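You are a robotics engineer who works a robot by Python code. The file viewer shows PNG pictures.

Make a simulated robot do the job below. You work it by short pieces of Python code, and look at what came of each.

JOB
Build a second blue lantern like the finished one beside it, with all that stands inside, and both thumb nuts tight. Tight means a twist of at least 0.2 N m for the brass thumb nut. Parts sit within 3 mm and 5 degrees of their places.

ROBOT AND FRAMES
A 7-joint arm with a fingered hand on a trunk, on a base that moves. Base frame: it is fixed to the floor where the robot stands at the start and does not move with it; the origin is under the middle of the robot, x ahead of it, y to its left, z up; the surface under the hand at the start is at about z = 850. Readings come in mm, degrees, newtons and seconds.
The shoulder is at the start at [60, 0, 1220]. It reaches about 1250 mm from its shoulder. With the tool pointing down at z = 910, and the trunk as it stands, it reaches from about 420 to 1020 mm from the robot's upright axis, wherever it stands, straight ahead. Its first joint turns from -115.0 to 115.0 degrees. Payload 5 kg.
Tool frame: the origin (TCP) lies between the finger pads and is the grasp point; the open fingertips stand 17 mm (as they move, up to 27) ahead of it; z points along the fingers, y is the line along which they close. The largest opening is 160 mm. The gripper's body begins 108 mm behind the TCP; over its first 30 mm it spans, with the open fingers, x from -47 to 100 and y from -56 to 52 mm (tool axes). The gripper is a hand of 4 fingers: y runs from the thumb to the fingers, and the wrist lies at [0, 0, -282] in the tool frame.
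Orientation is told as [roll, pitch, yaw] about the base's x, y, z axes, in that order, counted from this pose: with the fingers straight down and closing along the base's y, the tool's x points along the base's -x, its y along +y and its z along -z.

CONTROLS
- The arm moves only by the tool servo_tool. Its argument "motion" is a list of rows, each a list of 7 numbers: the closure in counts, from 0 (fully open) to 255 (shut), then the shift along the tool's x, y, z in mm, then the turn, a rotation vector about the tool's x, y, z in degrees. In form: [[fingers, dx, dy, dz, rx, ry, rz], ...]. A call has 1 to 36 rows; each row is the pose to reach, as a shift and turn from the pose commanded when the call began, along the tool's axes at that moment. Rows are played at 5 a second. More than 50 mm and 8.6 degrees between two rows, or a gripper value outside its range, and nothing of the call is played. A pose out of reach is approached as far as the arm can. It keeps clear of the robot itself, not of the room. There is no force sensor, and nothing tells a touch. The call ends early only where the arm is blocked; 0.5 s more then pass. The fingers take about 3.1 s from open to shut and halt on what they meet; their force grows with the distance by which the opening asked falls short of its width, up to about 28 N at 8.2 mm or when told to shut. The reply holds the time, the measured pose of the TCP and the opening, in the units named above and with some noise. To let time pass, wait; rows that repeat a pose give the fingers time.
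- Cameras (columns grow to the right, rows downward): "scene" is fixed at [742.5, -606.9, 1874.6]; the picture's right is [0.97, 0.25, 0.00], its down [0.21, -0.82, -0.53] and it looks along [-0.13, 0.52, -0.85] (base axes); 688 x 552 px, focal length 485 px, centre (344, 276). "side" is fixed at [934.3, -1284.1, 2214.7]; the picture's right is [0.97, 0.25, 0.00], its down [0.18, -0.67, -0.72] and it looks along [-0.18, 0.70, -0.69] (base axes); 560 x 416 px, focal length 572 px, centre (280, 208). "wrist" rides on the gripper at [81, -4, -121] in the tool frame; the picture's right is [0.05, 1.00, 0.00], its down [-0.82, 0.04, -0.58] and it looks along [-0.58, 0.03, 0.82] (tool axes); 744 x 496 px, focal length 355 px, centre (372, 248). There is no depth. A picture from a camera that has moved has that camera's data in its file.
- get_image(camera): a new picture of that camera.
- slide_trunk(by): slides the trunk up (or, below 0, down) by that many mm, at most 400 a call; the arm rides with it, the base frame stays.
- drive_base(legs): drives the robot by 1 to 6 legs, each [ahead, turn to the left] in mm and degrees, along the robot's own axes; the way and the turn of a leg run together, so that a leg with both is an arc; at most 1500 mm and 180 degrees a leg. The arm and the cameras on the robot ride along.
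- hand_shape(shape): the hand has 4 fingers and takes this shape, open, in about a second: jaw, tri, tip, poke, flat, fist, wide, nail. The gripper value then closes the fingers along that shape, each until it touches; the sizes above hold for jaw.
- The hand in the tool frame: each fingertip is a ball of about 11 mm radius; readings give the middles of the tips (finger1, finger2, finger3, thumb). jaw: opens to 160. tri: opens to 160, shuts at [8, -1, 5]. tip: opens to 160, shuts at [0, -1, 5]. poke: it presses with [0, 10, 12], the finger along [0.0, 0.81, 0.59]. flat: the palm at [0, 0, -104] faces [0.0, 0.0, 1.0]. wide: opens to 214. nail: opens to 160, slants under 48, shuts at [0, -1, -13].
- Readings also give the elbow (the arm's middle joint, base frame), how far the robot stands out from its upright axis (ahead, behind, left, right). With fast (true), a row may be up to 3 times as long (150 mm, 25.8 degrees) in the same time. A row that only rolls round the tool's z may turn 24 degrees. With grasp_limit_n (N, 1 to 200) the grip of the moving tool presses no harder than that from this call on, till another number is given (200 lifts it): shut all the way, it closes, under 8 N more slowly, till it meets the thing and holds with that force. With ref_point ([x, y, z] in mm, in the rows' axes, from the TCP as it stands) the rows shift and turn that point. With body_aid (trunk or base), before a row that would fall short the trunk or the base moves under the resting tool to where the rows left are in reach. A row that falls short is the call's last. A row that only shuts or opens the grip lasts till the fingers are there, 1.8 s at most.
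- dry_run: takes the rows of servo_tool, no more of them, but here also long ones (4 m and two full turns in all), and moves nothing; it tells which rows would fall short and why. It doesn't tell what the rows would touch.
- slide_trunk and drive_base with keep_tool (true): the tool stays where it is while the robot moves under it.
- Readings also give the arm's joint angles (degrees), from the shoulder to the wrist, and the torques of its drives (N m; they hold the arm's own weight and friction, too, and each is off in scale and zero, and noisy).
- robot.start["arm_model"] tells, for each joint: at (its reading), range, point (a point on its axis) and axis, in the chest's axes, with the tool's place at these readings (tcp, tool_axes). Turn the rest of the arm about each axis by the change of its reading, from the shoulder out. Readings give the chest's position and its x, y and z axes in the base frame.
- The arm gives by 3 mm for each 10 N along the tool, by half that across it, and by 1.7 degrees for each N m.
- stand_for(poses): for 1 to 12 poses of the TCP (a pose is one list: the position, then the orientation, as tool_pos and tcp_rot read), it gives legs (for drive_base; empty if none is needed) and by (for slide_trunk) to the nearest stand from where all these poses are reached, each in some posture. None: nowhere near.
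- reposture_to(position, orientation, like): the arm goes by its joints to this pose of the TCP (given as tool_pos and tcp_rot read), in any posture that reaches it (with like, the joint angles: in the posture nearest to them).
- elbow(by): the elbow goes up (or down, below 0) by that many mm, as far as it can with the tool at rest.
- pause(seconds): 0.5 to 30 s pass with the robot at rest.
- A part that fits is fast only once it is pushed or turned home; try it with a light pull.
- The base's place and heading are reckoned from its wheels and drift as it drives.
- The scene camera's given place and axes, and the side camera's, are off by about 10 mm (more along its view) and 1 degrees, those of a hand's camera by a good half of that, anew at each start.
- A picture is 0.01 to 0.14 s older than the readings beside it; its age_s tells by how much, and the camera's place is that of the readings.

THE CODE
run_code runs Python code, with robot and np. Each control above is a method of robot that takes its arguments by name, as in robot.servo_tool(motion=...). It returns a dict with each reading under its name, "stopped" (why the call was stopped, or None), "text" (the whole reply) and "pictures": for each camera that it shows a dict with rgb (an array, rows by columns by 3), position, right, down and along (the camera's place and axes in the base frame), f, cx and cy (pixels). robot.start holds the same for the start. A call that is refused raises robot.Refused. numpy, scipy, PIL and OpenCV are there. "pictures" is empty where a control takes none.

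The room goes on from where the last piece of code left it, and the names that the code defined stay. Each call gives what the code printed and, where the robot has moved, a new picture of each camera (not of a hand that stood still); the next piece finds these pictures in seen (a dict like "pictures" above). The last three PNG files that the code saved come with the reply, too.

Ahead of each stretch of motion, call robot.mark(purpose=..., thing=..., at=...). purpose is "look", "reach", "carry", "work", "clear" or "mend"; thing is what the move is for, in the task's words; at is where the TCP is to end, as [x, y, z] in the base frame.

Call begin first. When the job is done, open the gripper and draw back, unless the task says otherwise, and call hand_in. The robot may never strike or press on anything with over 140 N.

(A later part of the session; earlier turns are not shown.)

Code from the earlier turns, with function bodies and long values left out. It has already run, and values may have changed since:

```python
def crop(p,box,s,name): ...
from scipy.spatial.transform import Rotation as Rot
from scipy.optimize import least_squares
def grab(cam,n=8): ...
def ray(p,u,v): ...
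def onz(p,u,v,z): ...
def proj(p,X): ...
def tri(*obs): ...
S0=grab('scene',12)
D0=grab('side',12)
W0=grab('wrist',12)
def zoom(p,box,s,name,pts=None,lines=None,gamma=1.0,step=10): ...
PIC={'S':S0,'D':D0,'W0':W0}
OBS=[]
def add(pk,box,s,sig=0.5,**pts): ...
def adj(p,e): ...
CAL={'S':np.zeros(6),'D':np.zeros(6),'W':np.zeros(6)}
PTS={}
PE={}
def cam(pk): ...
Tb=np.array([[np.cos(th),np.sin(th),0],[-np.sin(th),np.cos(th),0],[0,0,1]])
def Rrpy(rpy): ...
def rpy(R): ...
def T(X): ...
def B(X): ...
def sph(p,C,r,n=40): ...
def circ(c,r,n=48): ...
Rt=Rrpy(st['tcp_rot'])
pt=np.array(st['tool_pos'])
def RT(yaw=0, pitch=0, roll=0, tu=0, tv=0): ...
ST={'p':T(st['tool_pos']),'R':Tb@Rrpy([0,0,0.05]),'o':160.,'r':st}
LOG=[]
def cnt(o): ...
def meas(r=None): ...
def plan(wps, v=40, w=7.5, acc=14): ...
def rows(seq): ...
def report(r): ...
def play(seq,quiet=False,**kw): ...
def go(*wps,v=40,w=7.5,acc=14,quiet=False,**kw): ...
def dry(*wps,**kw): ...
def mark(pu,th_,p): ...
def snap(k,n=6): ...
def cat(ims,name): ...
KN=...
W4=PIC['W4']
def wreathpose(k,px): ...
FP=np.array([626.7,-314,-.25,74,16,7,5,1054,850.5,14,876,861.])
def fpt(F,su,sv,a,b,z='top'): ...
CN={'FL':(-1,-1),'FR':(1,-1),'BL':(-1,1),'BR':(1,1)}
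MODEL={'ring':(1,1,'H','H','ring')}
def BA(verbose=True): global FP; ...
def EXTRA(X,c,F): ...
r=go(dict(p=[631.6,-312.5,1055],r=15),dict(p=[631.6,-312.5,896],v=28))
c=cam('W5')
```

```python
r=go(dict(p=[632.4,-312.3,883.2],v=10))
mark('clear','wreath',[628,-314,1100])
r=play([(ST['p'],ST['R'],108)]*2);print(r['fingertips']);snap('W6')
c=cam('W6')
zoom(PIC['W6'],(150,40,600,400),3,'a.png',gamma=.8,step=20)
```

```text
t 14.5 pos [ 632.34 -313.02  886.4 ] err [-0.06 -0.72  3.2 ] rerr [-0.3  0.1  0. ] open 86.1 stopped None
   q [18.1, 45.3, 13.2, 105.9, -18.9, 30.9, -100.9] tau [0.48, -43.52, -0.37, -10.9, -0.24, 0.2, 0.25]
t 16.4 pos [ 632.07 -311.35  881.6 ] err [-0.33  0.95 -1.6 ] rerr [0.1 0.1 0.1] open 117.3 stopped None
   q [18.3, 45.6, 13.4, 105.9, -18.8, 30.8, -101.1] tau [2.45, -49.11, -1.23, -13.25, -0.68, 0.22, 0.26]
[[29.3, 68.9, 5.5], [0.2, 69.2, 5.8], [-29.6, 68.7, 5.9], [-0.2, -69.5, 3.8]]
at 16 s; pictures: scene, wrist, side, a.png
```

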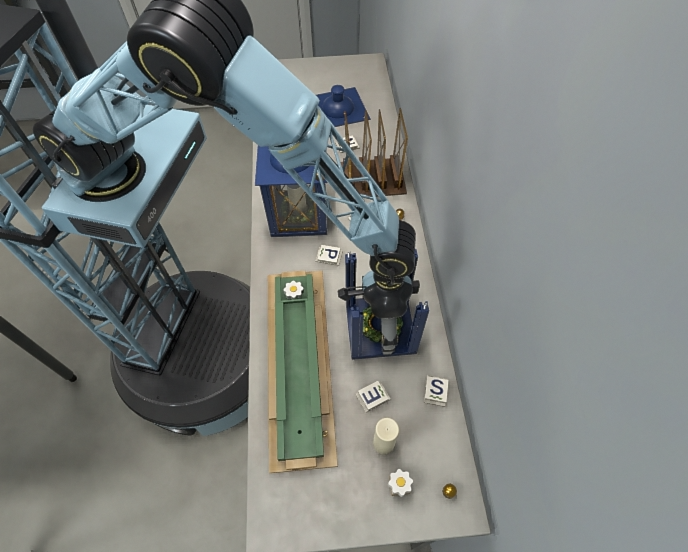

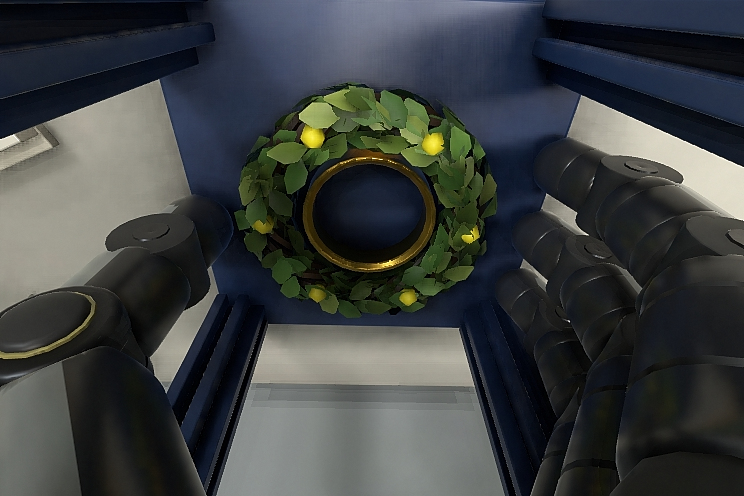

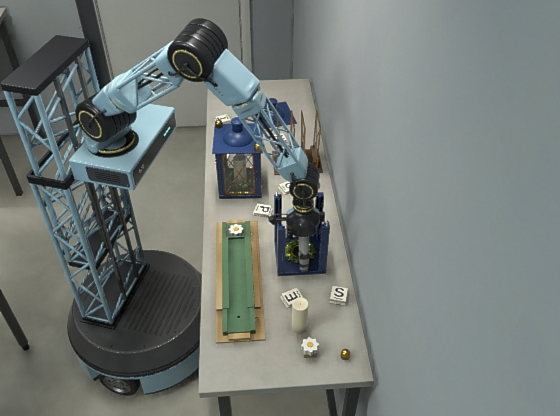

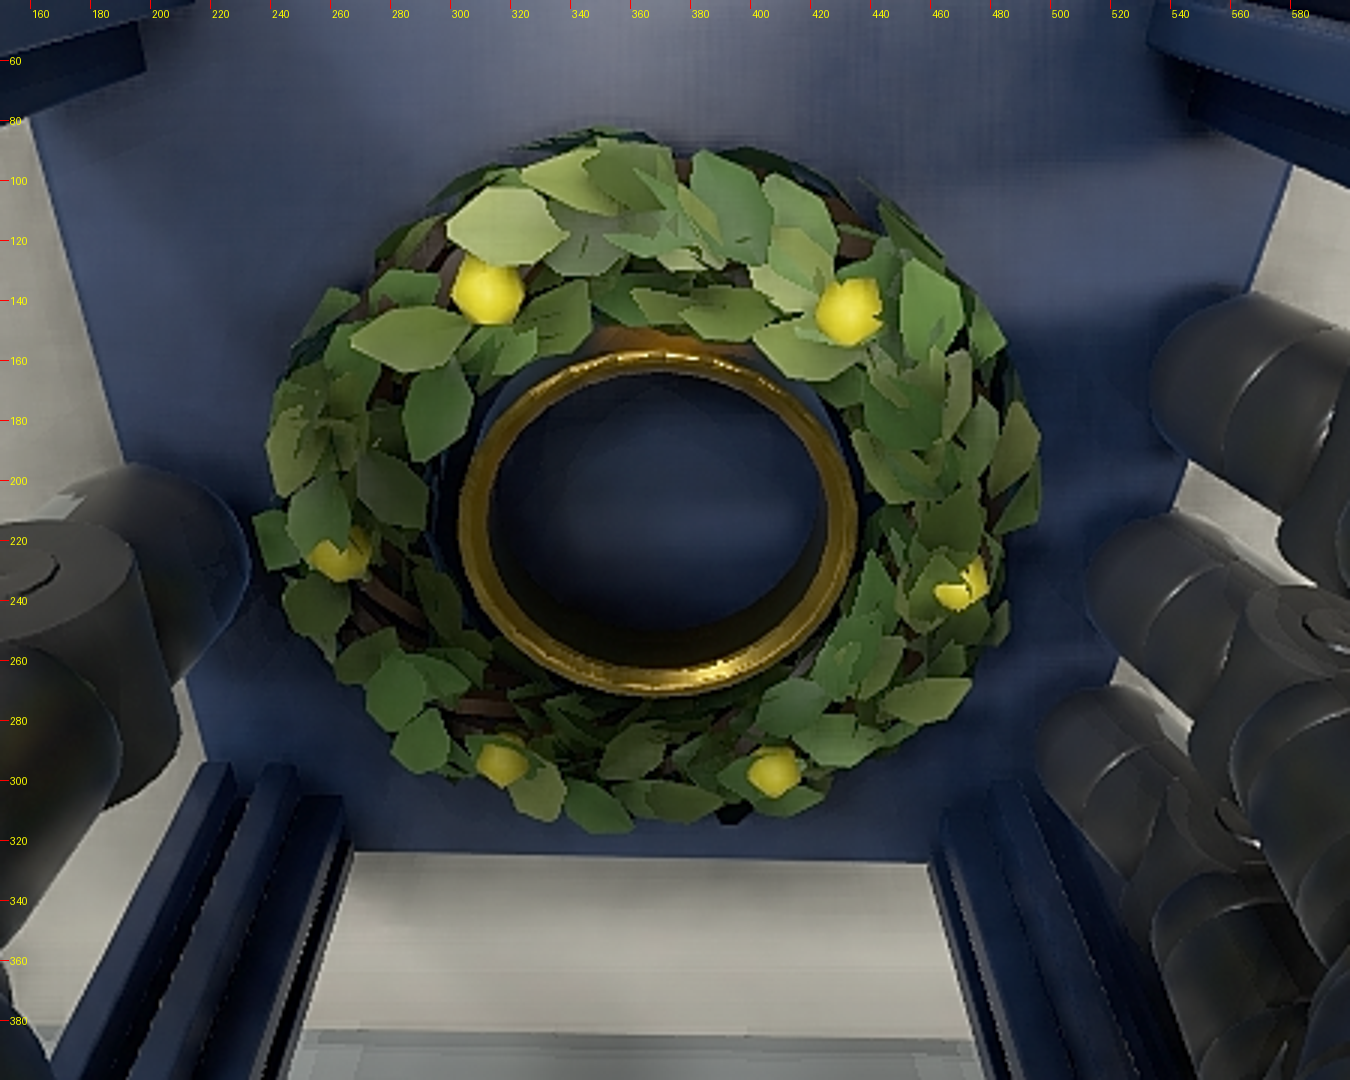

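```python
def toolpose(p):  # tool pose (table axes) from a wrist picture's nominal camera data
    M=np.array([p['right'],p['down'],p['along']]).T;U_,_,Vt=np.linalg.svd(M);M=U_@Vt
    R=M@MNT_R.T;return T(p['position']-R@MNT_p),Tb@R
M0=np.array([W0['right'],W0['down'],W0['along']]).T;MNT_R=Rt.T@M0;MNT_p=Rt.T@(W0['position']-pt);print(MNT_R,MNT_p)
for k in['W1','W2','W3','W4','W5','W6']:
    p,R=toolpose(PIC[k]);print(k,p,PIC[k]['pose'][0],PIC[k]['cmd'][0],Rot.from_matrix(R@PIC[k]['cmd'][1].T).as_rotvec(degrees=True))
wp_=wreathpose('W6',np.array([(774,771),(961,585),(849,311),(488,289),(340,552),(502,762)])/3+[150,40])
c=cam('W6')
for z in(875,877.4):
    Q=np.array([T(onz(c,150+x/3,40+y/3,z)) for x,y in[(474,522),(842,522),(660,682),(660,362),(530,636),(780,642),(530,405),(790,408)]])
    s=least_squares(lambda x:np.linalg.norm(Q[:,:2]-x[:2],axis=1)-x[2],[626,-315,25]);print(z,s.x,s.fun)
print([T(onz(c,150+x/3,40+y/3,865)) for x,y in[(355,851),(926,863),(30,118),(124,462),(1291,163),(1253,290)]])
print(T(PTS['ctop']),T(PTS['nut2']))
zoom(W4,(0,0,150,220),5,'a.png')
cat([zoom(S0,(360,400,420,470),10,None),zoom(D0,(280,285,325,345),12,None)],'b.png')
```

```text
[[ 0.05 -0.82 -0.58]
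 [ 1.    0.04  0.03]
 [-0.   -0.58  0.82]] [  79.61   -3.46 -120.6 ]
W1 [ 610.94  -87.53 1139.03] [ 612.51  -85.58 1139.8 ] [ 612.  -85. 1140.] [-0.11  0.14  0.33]
W2 [ 649.91 -114.13  873.07] [ 651.14 -112.84  872.9 ] [ 652. -113.  873.] [-0.12  0.18  0.33]
W3 [ 653.54 -115.52  869.19] [ 654.01 -113.4   869.3 ] [ 654.  -113.   869.3] [-0.11  0.09  0.3 ]
W4 [ 625.32 -315.77 1077.95] [ 627.14 -314.62 1078.  ] [ 627.5 -314.  1078. ] [-0.36  0.1   0.09]
W5 [ 629.81 -313.48  895.91] [ 630.79 -312.91  895.4 ] [ 631.6 -312.5  896. ] [-0.39  0.12  0.03]
W6 [ 630.9  -312.89  884.56] [ 632.07 -311.35  881.6 ] [ 632.4 -312.3  883.2] [-0.05  0.17  0.08]
W6 wreath [ 626.17 -315.55  887.35    0.3     0.07    6.98] rel [-5.9  -4.2   5.75] res 0.7126543520300288
875 [ 628.85 -314.68   25.39] [ 0.01 -0.06  0.03 -0.16 -0.08  0.04  0.12  0.1 ]
877.4 [ 627.46 -314.73   24.91] [ 0.01 -0.06  0.03 -0.15 -0.08  0.04  0.11  0.1 ]
[array([ 703.23, -368.38,  865.  ]), array([ 703.56, -262.04,  865.  ]), array([ 579.96, -390.46,  865.  ]), array([ 624.73, -390.77,  865.  ]), array([ 579.73, -239.14,  865.  ]), array([ 595.19, -238.33,  865.  ])]
[ 598.3  -578.59  957.63] [ 712.41 -681.05  859.  ]
at 16 s; pictures: a.png, b.png
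```

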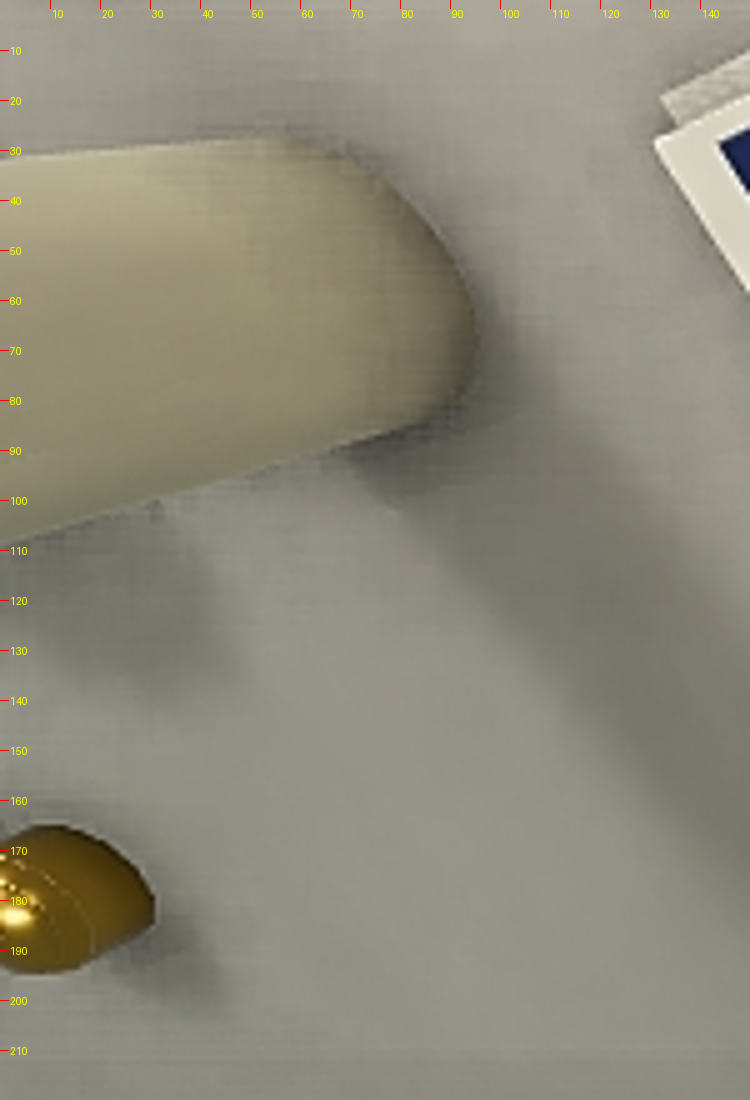

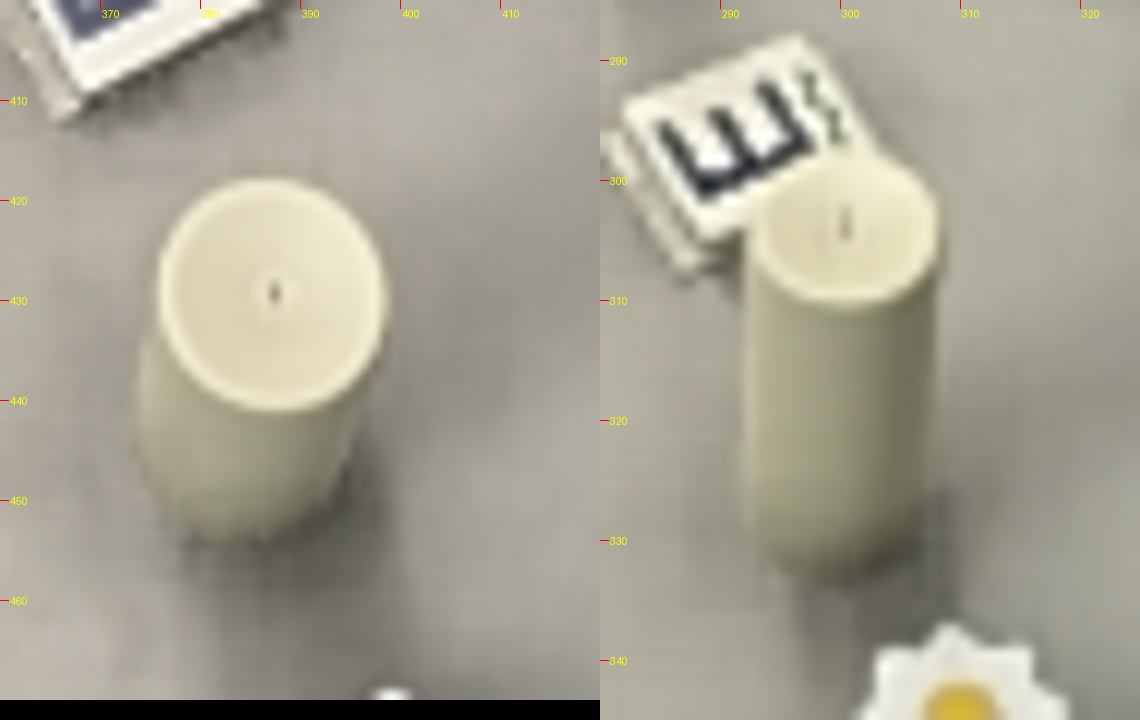

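```python
MNT_p=np.array([81,-4,-121.])
ST['o']=112
mark('reach','candle',[598,-578.5,941])
r=go(dict(p=[629,-313.5,915],v=25,r=10),dict(p=[627,-314,1115],r=45),dict(p=[598,-578.5,1105],r=70,o=80),dict(p=[598,-578.5,1000],o=72));snap('W7');print(r['fingertips'])
c=cam('W7')
zoom(PIC['W7'],(200,40,550,340),3,'a.png',gamma=1,step=20,lines=[proj(c,circ(np.array([598.3,-578.6,z]),22)) for z in (851.4,957.6)])
```

```text
t 20.5 pos [ 596.56 -580.02  999.1 ] err [-1.44 -1.52 -0.9 ] rerr [-0.1  0.1 -0.1] open 71.7 stopped None
   q [36.3, 47.1, 14.7, 82.2, -13.7, 52.5, -126.3] tau [-0.43, -52.84, 0.84, -16.44, -0.42, 0.53, 0.18]
[[30.1, 46.1, 6.1], [0.3, 46.7, 6.3], [-29.9, 45.5, 6.7], [0.2, -49.3, 4.0]]
at 21 s; pictures: scene, wrist, side, a.png
```

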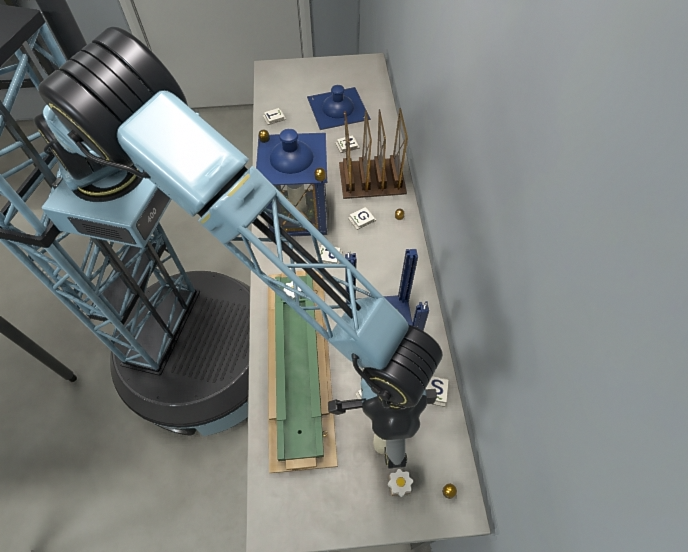

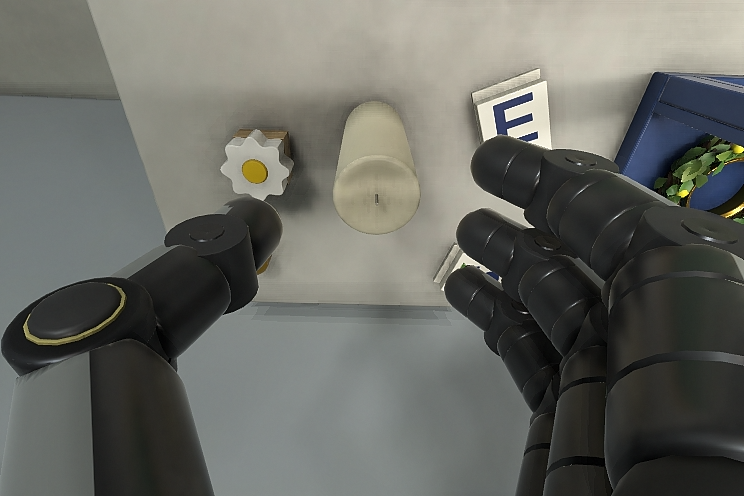

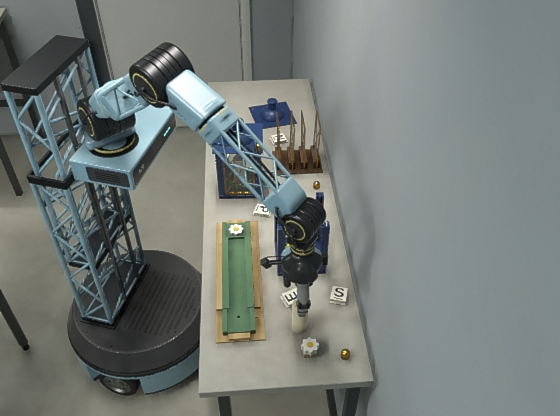

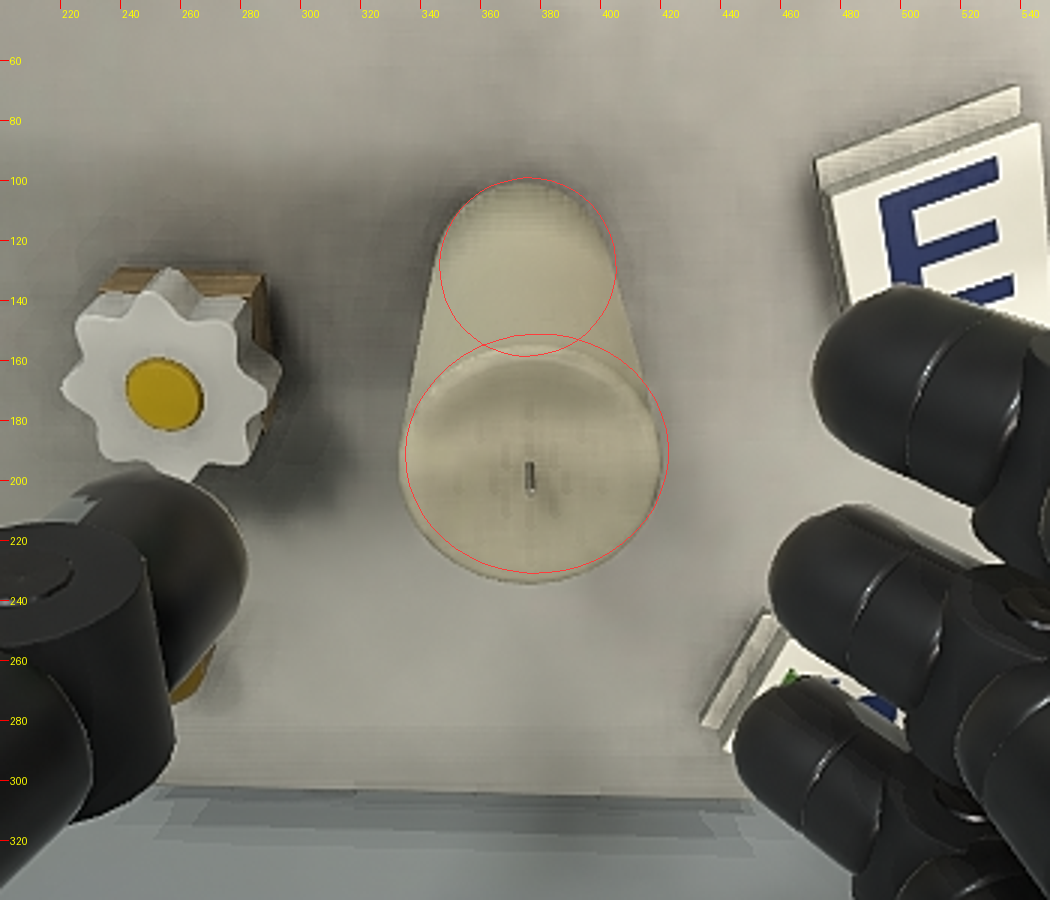

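```python
r=go(dict(p=[599.7,-578.5,940],o=58,v=28))
r=play([(ST['p'],ST['R'],0)],grasp_limit_n=12);print(r['fingertips']);snap('W8')
c=cam('W8')
zoom(PIC['W8'],(200,40,550,340),3,'a.png',gamma=1,step=20,lines=[proj(c,circ(np.array([599.2,-579.6,z]),22)) for z in (851.4,959)])
```

```text
t 22.2 pos [ 598.79 -579.1   938.9 ] err [-0.91 -0.6  -1.1 ] rerr [-0.1  0.1 -0.1] open 55.8 stopped None
   q [35.7, 51.4, 14.0, 82.4, -14.8, 48.0, -125.4] tau [1.31, -54.72, 0.52, -16.1, -0.34, 0.24, 0.13]
t 23.5 pos [ 598.79 -579.1   938.9 ] err [-0.91 -0.6  -1.1 ] rerr [-0.1  0.1 -0.1] open 37.6 stopped None
   q [35.7, 51.3, 14.0, 82.5, -14.8, 48.0, -125.4] tau [1.32, -54.32, 0.56, -16.39, -0.52, 0.25, 0.05]
[[29.5, 24.6, 5.7], [0.2, 34.1, 7.3], [-30.4, 24.6, 6.7], [-0.1, -33.3, 3.9]]
at 24 s; pictures: scene, wrist, side, a.png
```

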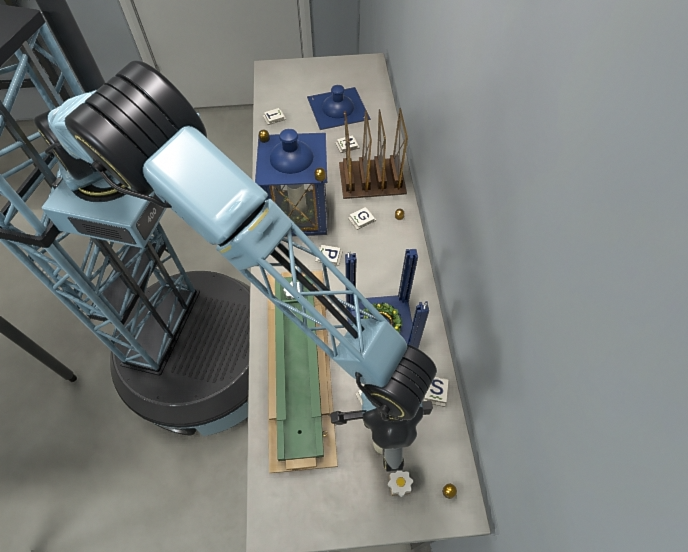

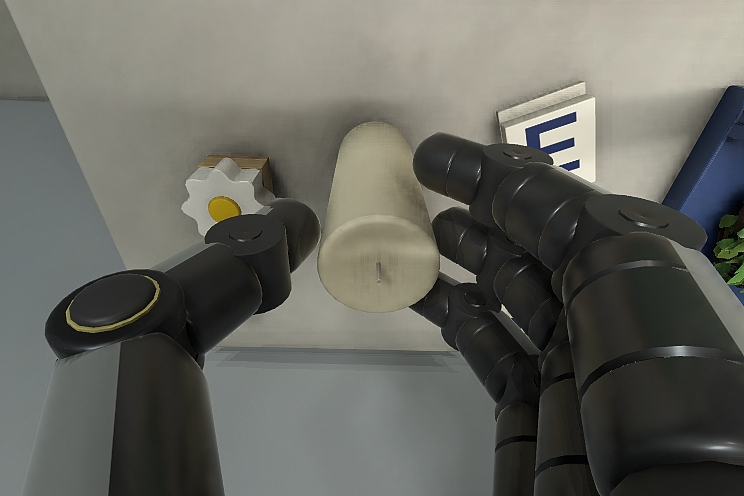

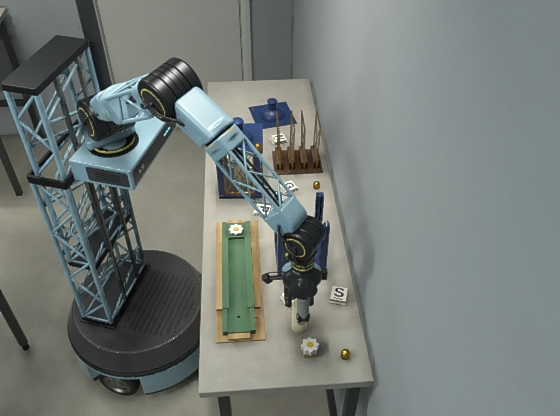

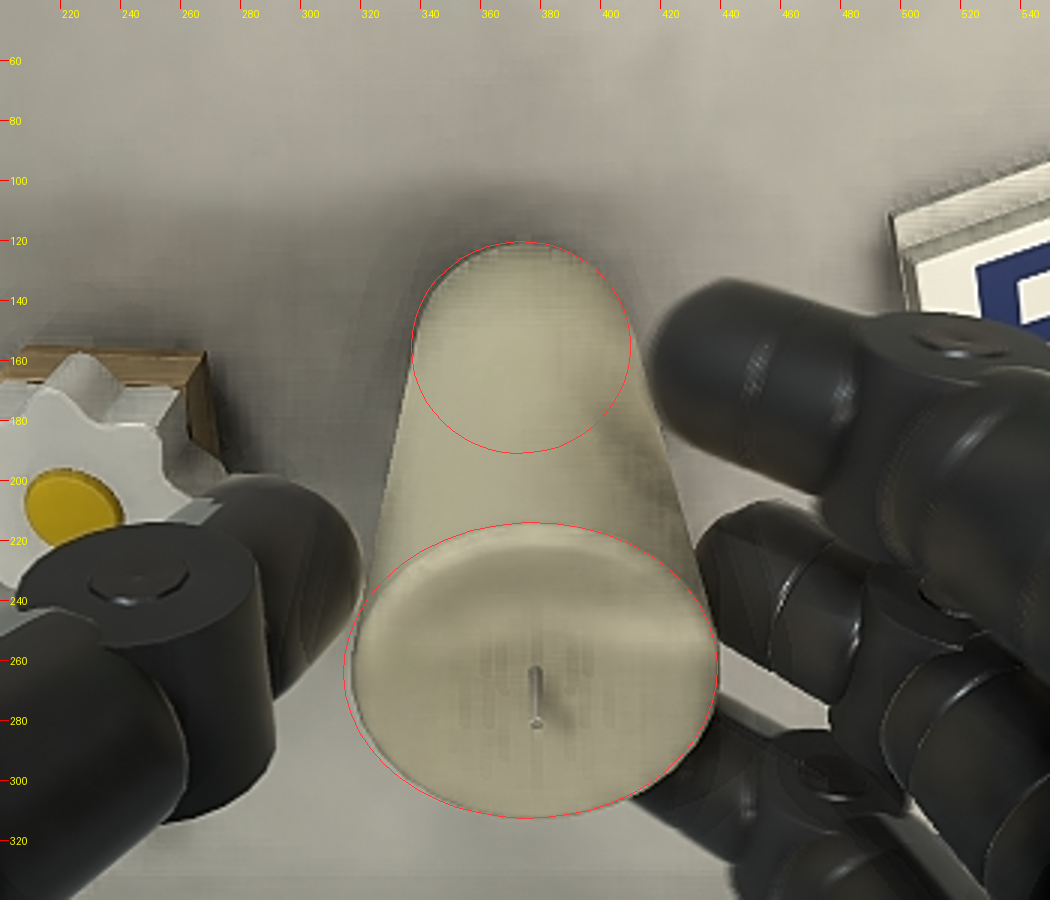

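```python
mark('carry','candle',[626.8,-314,953])
r=go(dict(p=[599.7,-578.5,960],v=16),dict(p=[622,-540,1115],r=70),dict(p=[627,-314,1112],r=35),dict(p=[627,-314,974],v=32));snap('W9');print(r['fingertips'])
c=cam('W9');p,R=toolpose(PIC['W9']);print(p)
zoom(PIC['W9'],(250,60,500,330),4,'a.png',gamma=.8,step=20,lines=[proj(c,circ(np.array([626.5,-314.3,877.5]),r_)) for r_ in (23,26.5)])
```

```text
t 27.5 pos [ 626.09 -314.89  973.7 ] err [-0.91 -0.89 -0.3 ] rerr [-0.1  0.1 -0.1] open 0.0 stopped None
   q [20.4, 37.1, 15.5, 106.8, -15.3, 38.2, -104.3] tau [1.14, -44.69, 0.46, -13.73, -0.31, 0.33, -0.01]
[[29.3, 0.8, 3.9], [0.3, 8.8, 7.1], [-29.6, 1.1, 3.9], [0.3, -8.8, 3.3]]
[ 627.48 -315.61  973.68]
at 28 s; pictures: scene, wrist, side, a.png
```

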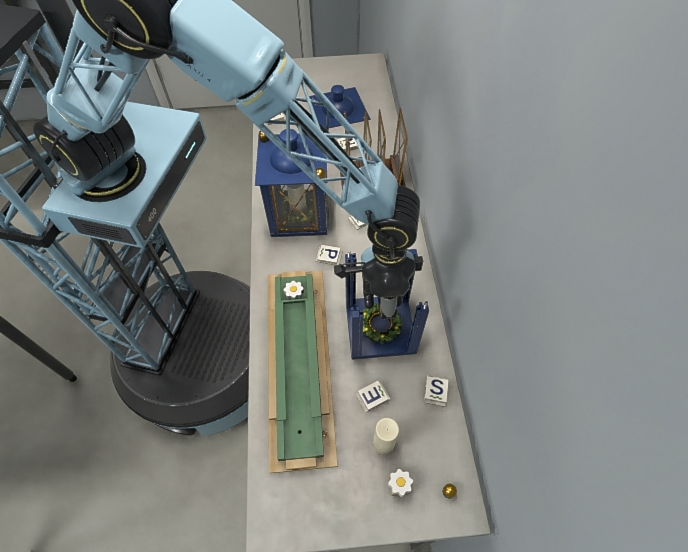

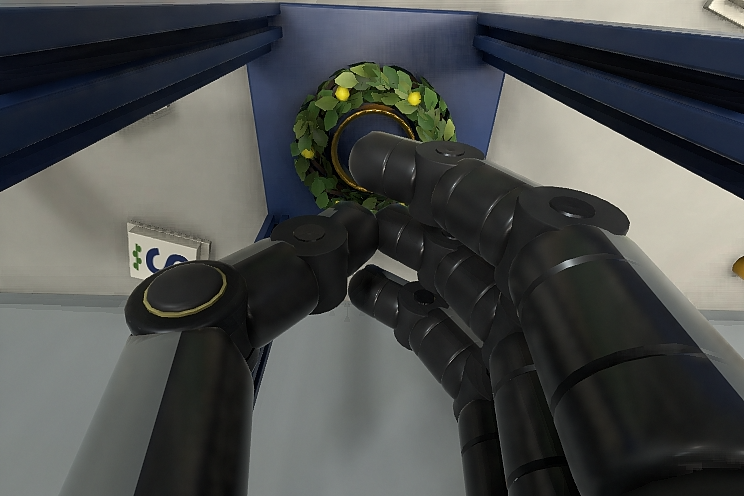

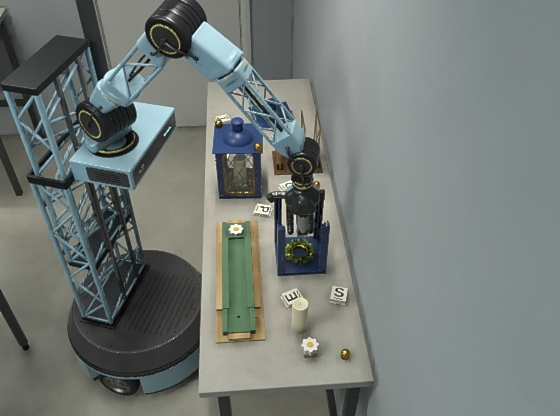

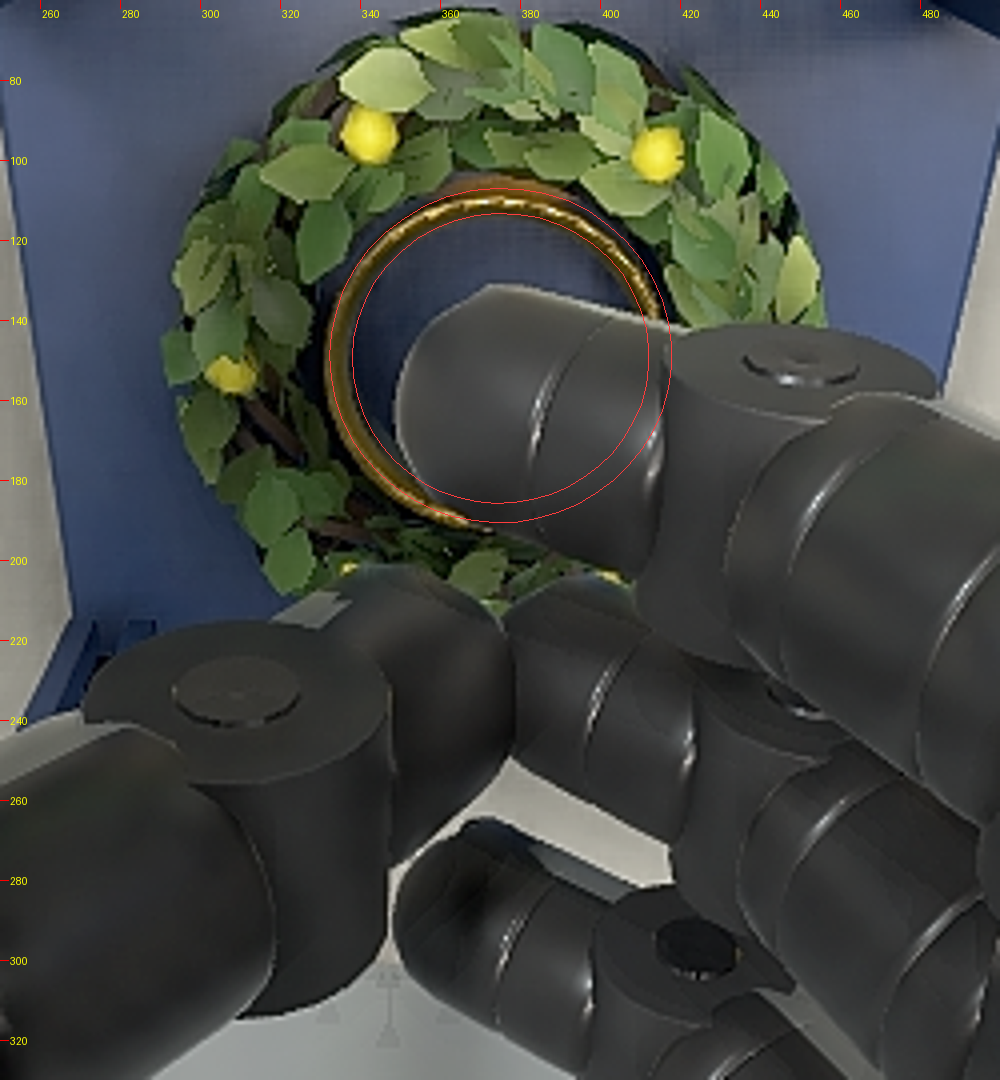

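```python
S9=grab('scene');D9=grab('side')
cat([zoom(S0,(360,400,420,470),8,None),zoom(S9,(360,400,420,470),8,None)],'a.png')
d=np.clip(128+2*(S9['rgb'].astype(int)-S0['rgb']),0,255).astype(np.uint8);zoom(d,(330,280,470,510),4,'b.png')
for s,r in LOG[-5:]:print(r['text'])
```

```text
time: 16.4
tool_pos: [699.0, -88.6, 881.6]
tcp_rot: [0.1, 0.1, 18.7]
opening: 117.3
shape: jaw
fingertips: [[29.3, 68.9, 5.5], [0.2, 69.2, 5.8], [-29.6, 68.7, 5.9], [-0.2, -69.5, 3.8]]
joint angles: [18.3, 45.6, 13.4, 105.9, -18.8, 30.8, -101.1]
joint torques: [2.45, -49.11, -1.23, -13.25, -0.68, 0.22, 0.26]
elbow: [430.5, -109.4, 1539.3]
joints allow a turn about the tool's z of: [340.0, -110.0]
trunk travel left (down, up): [-575.0, 415.0]
robot x, y, heading: [0.3, 4.5, 0.1]
stands out: [759.0, 310.0, 350.0, 350.0]
chest position: [-0.5, 0.4, 1220.4]
chest axes: [[1.0, 0.0003, 0.0], [-0.0003, 1.0, -0.0001], [0.0, 0.0001, 1.0]]
time: 20.5
tool_pos: [752.9, -354.2, 999.1]
tcp_rot: [-0.1, 0.1, 18.5]
opening: 71.7
shape: jaw
fingertips: [[30.1, 46.1, 6.1], [0.3, 46.7, 6.3], [-29.9, 45.5, 6.7], [0.2, -49.3, 4.0]]
joint angles: [36.3, 47.1, 14.7, 82.2, -13.7, 52.5, -126.3]
joint torques: [-0.43, -52.84, 0.84, -16.44, -0.42, 0.53, 0.18]
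elbow: [383.8, -224.4, 1530.1]
joints allow a turn about the tool's z of: [340.0, -70.0]
trunk travel left (down, up): [-575.0, 415.0]
robot x, y, heading: [0.3, 4.5, 0.1]
stands out: [817.0, 310.0, 350.0, 446.0]
chest position: [-0.4, 0.1, 1220.2]
chest axes: [[1.0, -0.0001, 0.0], [0.0001, 1.0, 0.0002], [0.0, -0.0002, 1.0]]
time: 22.2
tool_pos: [754.7, -352.6, 938.9]
tcp_rot: [-0.1, 0.1, 18.5]
opening: 55.8
shape: jaw
fingertips: [[30.4, 39.9, 6.6], [0.6, 39.4, 6.1], [-30.4, 40.3, 5.9], [0.6, -39.1, 3.6]]
joint angles: [35.7, 51.4, 14.0, 82.4, -14.8, 48.0, -125.4]
joint torques: [1.31, -54.72, 0.52, -16.1, -0.34, 0.24, 0.13]
elbow: [403.3, -234.8, 1501.4]
joints allow a turn about the tool's z of: [350.0, -70.0]
trunk travel left (down, up): [-575.0, 415.0]
robot x, y, heading: [0.3, 4.5, 0.1]
stands out: [819.0, 310.0, 350.0, 441.0]
chest position: [-0.4, 0.3, 1220.2]
chest axes: [[1.0, 0.0, -0.0001], [0.0, 1.0, 0.0], [0.0001, 0.0, 1.0]]
time: 23.5
tool_pos: [754.7, -352.6, 938.9]
tcp_rot: [-0.1, 0.1, 18.5]
opening: 37.6
shape: jaw
fingertips: [[29.5, 24.6, 5.7], [0.2, 34.1, 7.3], [-30.4, 24.6, 6.7], [-0.1, -33.3, 3.9]]
joint angles: [35.7, 51.3, 14.0, 82.5, -14.8, 48.0, -125.4]
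joint torques: [1.32, -54.32, 0.56, -16.39, -0.52, 0.25, 0.05]
elbow: [403.3, -234.8, 1501.4]
joints allow a turn about the tool's z of: [350.0, -70.0]
trunk travel left (down, up): [-575.0, 415.0]
robot x, y, heading: [0.3, 4.5, 0.1]
stands out: [819.0, 310.0, 350.0, 438.0]
chest position: [-0.4, 0.2, 1220.2]
chest axes: [[1.0, 0.0, -0.0001], [0.0, 1.0, 0.0001], [0.0001, -0.0001, 1.0]]
time: 27.5
tool_pos: [694.5, -93.9, 973.7]
tcp_rot: [-0.1, 0.1, 18.5]
opening: 0.0
shape: jaw
fingertips: [[29.3, 0.8, 3.9], [0.3, 8.8, 7.1], [-29.6, 1.1, 3.9], [0.3, -8.8, 3.3]]
joint angles: [20.4, 37.1, 15.5, 106.8, -15.3, 38.2, -104.3]
joint torques: [1.14, -44.69, 0.46, -13.73, -0.31, 0.33, -0.01]
elbow: [379.1, -105.2, 1592.9]
joints allow a turn about the tool's z of: [340.0, -110.0]
trunk travel left (down, up): [-575.0, 415.0]
robot x, y, heading: [0.3, 4.5, 0.1]
stands out: [753.0, 310.0, 350.0, 350.0]
chest position: [-0.3, 0.3, 1219.8]
chest axes: [[1.0, 0.0, -0.0001], [0.0, 1.0, 0.0], [0.0001, 0.0, 1.0]]
at 28 s; pictures: a.png, b.png
```

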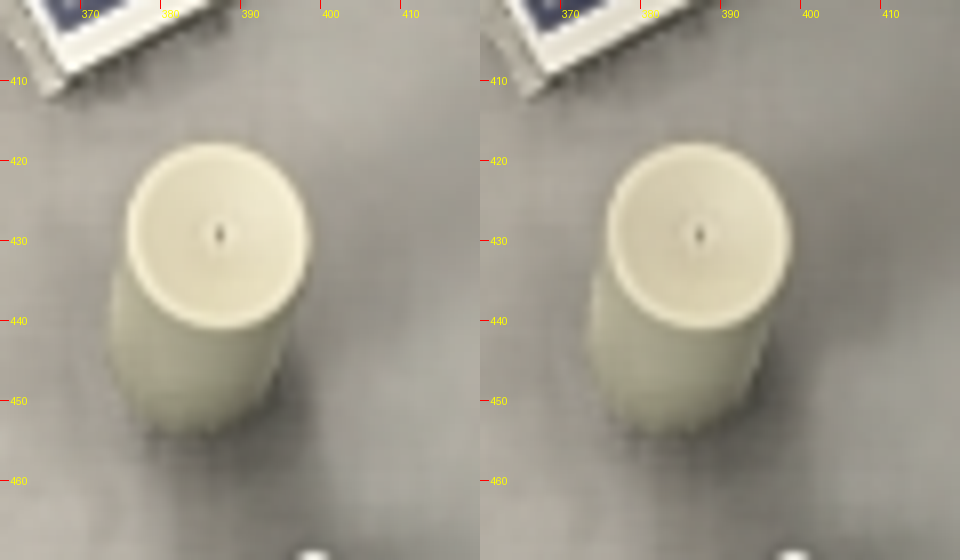

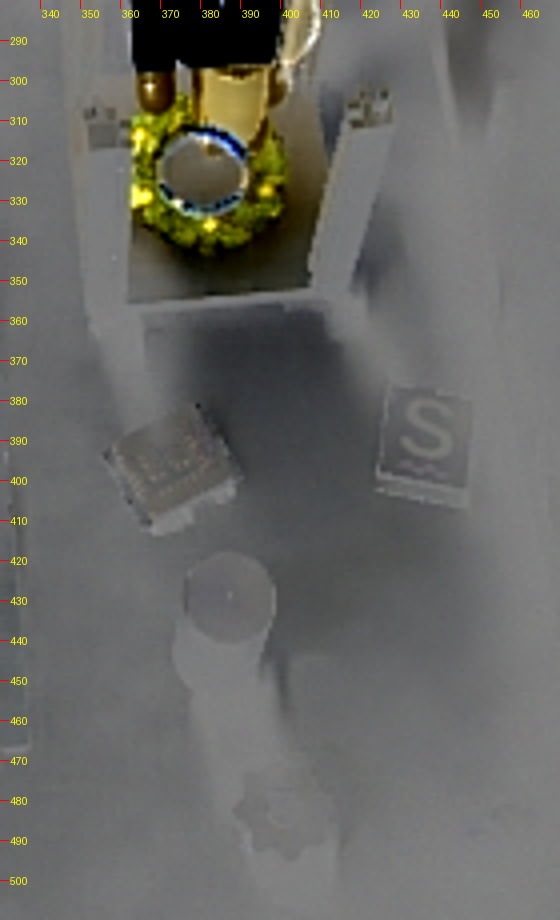

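```python
mark('mend','candle',[599.7,-578.5,928])
r=go(dict(p=[627,-314,1112],r=45,o=25),dict(p=[599.7,-578.5,1105],r=70,o=66),dict(p=[599.7,-578.5,975],o=66),dict(p=[599.7,-578.5,928],o=58,v=26),grasp_limit_n=200)
r=play([(ST['p'],ST['R'],0)]);print(r['fingertips']);snap('W8b')
c=cam('W8b')
zoom(PIC['W8b'],(200,40,550,360),3,'a.png',gamma=1,step=20,lines=[proj(c,circ(np.array([599.2,-579.6,z]),22)) for z in (851.4,959)])
```

```text
t 31.4 pos [ 597.84 -578.77  927.5 ] err [-1.86 -0.27 -0.5 ] rerr [-0.1  0.1 -0.1] open 58.0 stopped None
   q [35.5, 52.1, 13.7, 82.6, -14.9, 47.1, -125.3] tau [1.48, -54.85, 1.35, -15.76, -0.32, 0.47, 0.24]
t 32.9 pos [ 598.09 -578.96  927.2 ] err [-1.61 -0.46 -0.8 ] rerr [-0.1  0.1 -0.1] open 33.4 stopped None
   q [35.5, 52.1, 13.7, 82.6, -14.9, 47.1, -125.3] tau [0.93, -54.16, 0.92, -14.82, -0.28, 0.48, 0.08]
[[30.1, 20.9, 6.9], [0.3, 34.1, 5.4], [-29.1, 20.9, 5.7], [-0.1, -33.7, 5.7]]
at 33 s; pictures: scene, wrist, side, a.png
```

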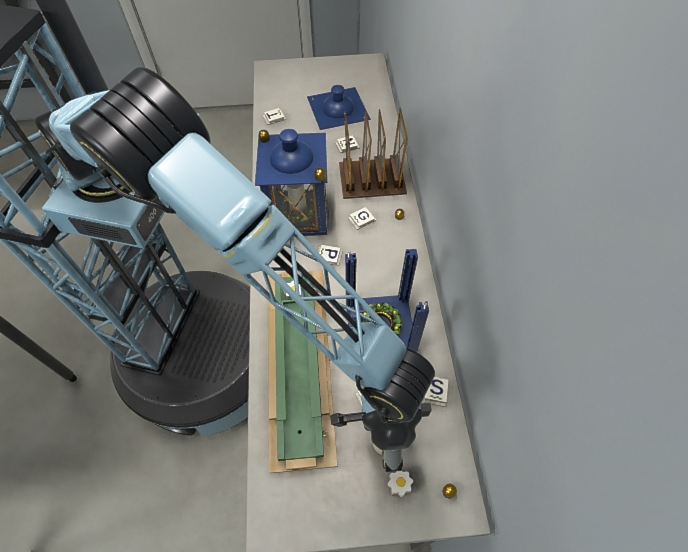

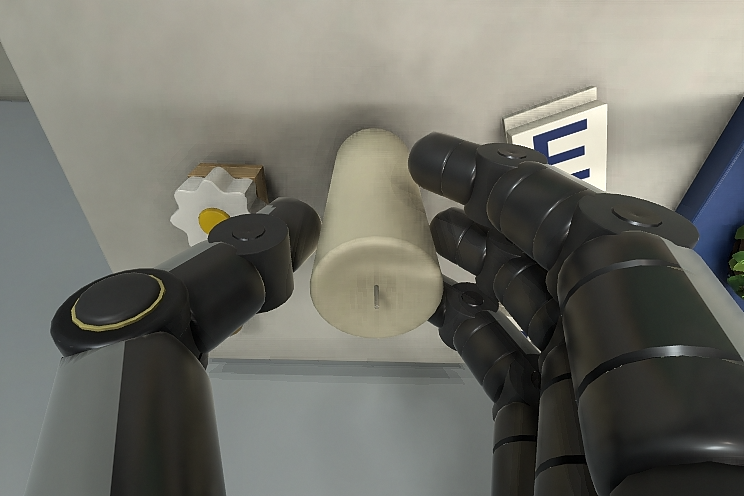

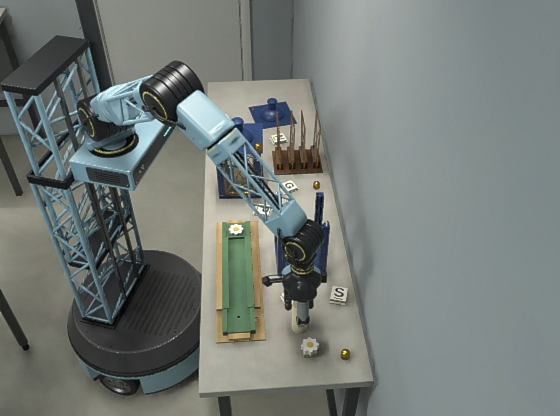

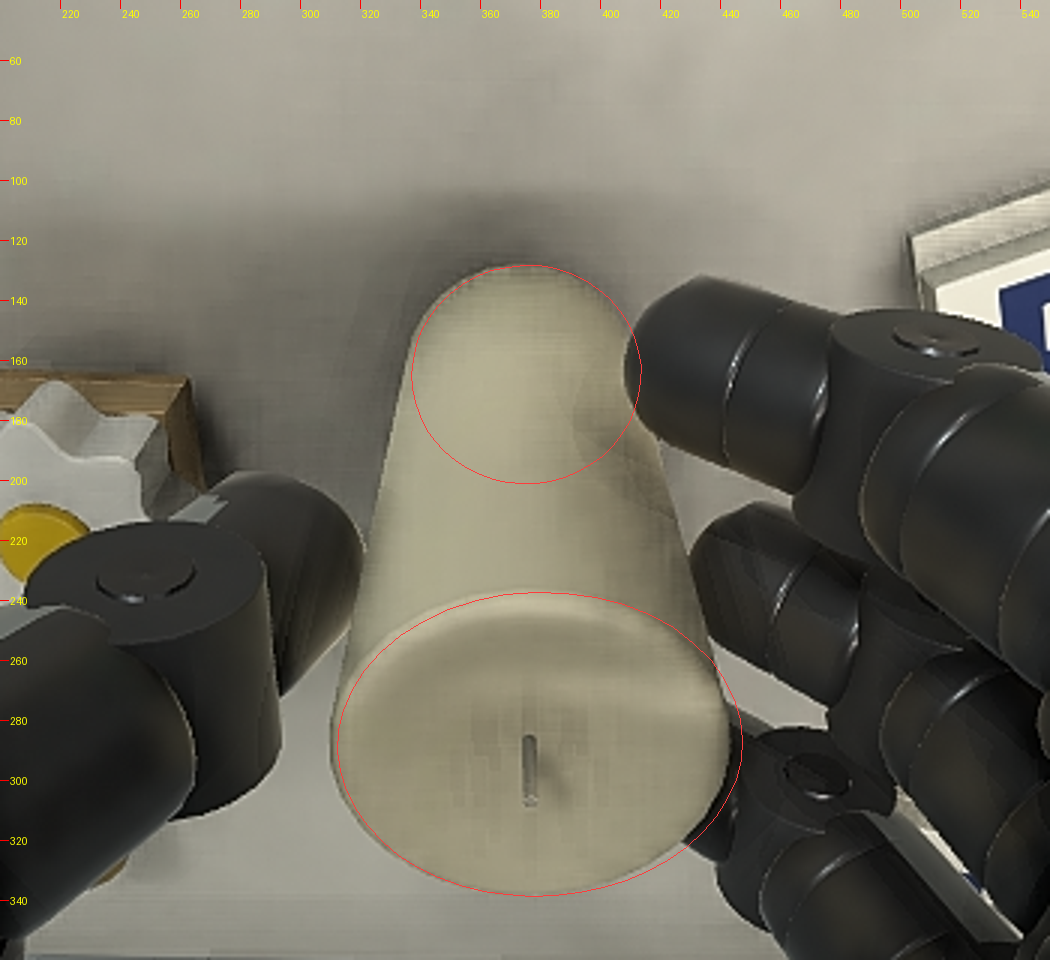

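```python
mark('carry','candle',[626.8,-314,942])
r=go(dict(p=[599.7,-578.5,953],v=9));print(r['fingertips']);snap('W8c')
cat([zoom(PIC['W8b'],(290,100,470,360),3,None),zoom(PIC['W8c'],(290,100,470,360),3,None)],'a.png')
```

```text
t 34.2 pos [ 599.45 -579.32  952.2 ] err [-0.25 -0.82 -0.8 ] rerr [-0.1  0.1 -0.1] open 22.9 stopped None
   q [35.8, 50.3, 14.2, 82.5, -14.6, 49.0, -125.5] tau [0.94, -56.11, 1.45, -15.7, -0.23, 0.6, 0.1]
[[29.4, 0.7, 3.3], [0.5, 36.0, 6.6], [-29.5, 4.3, 3.6], [0.2, -25.7, 3.1]]
at 34 s; pictures: scene, wrist, side, a.png
```

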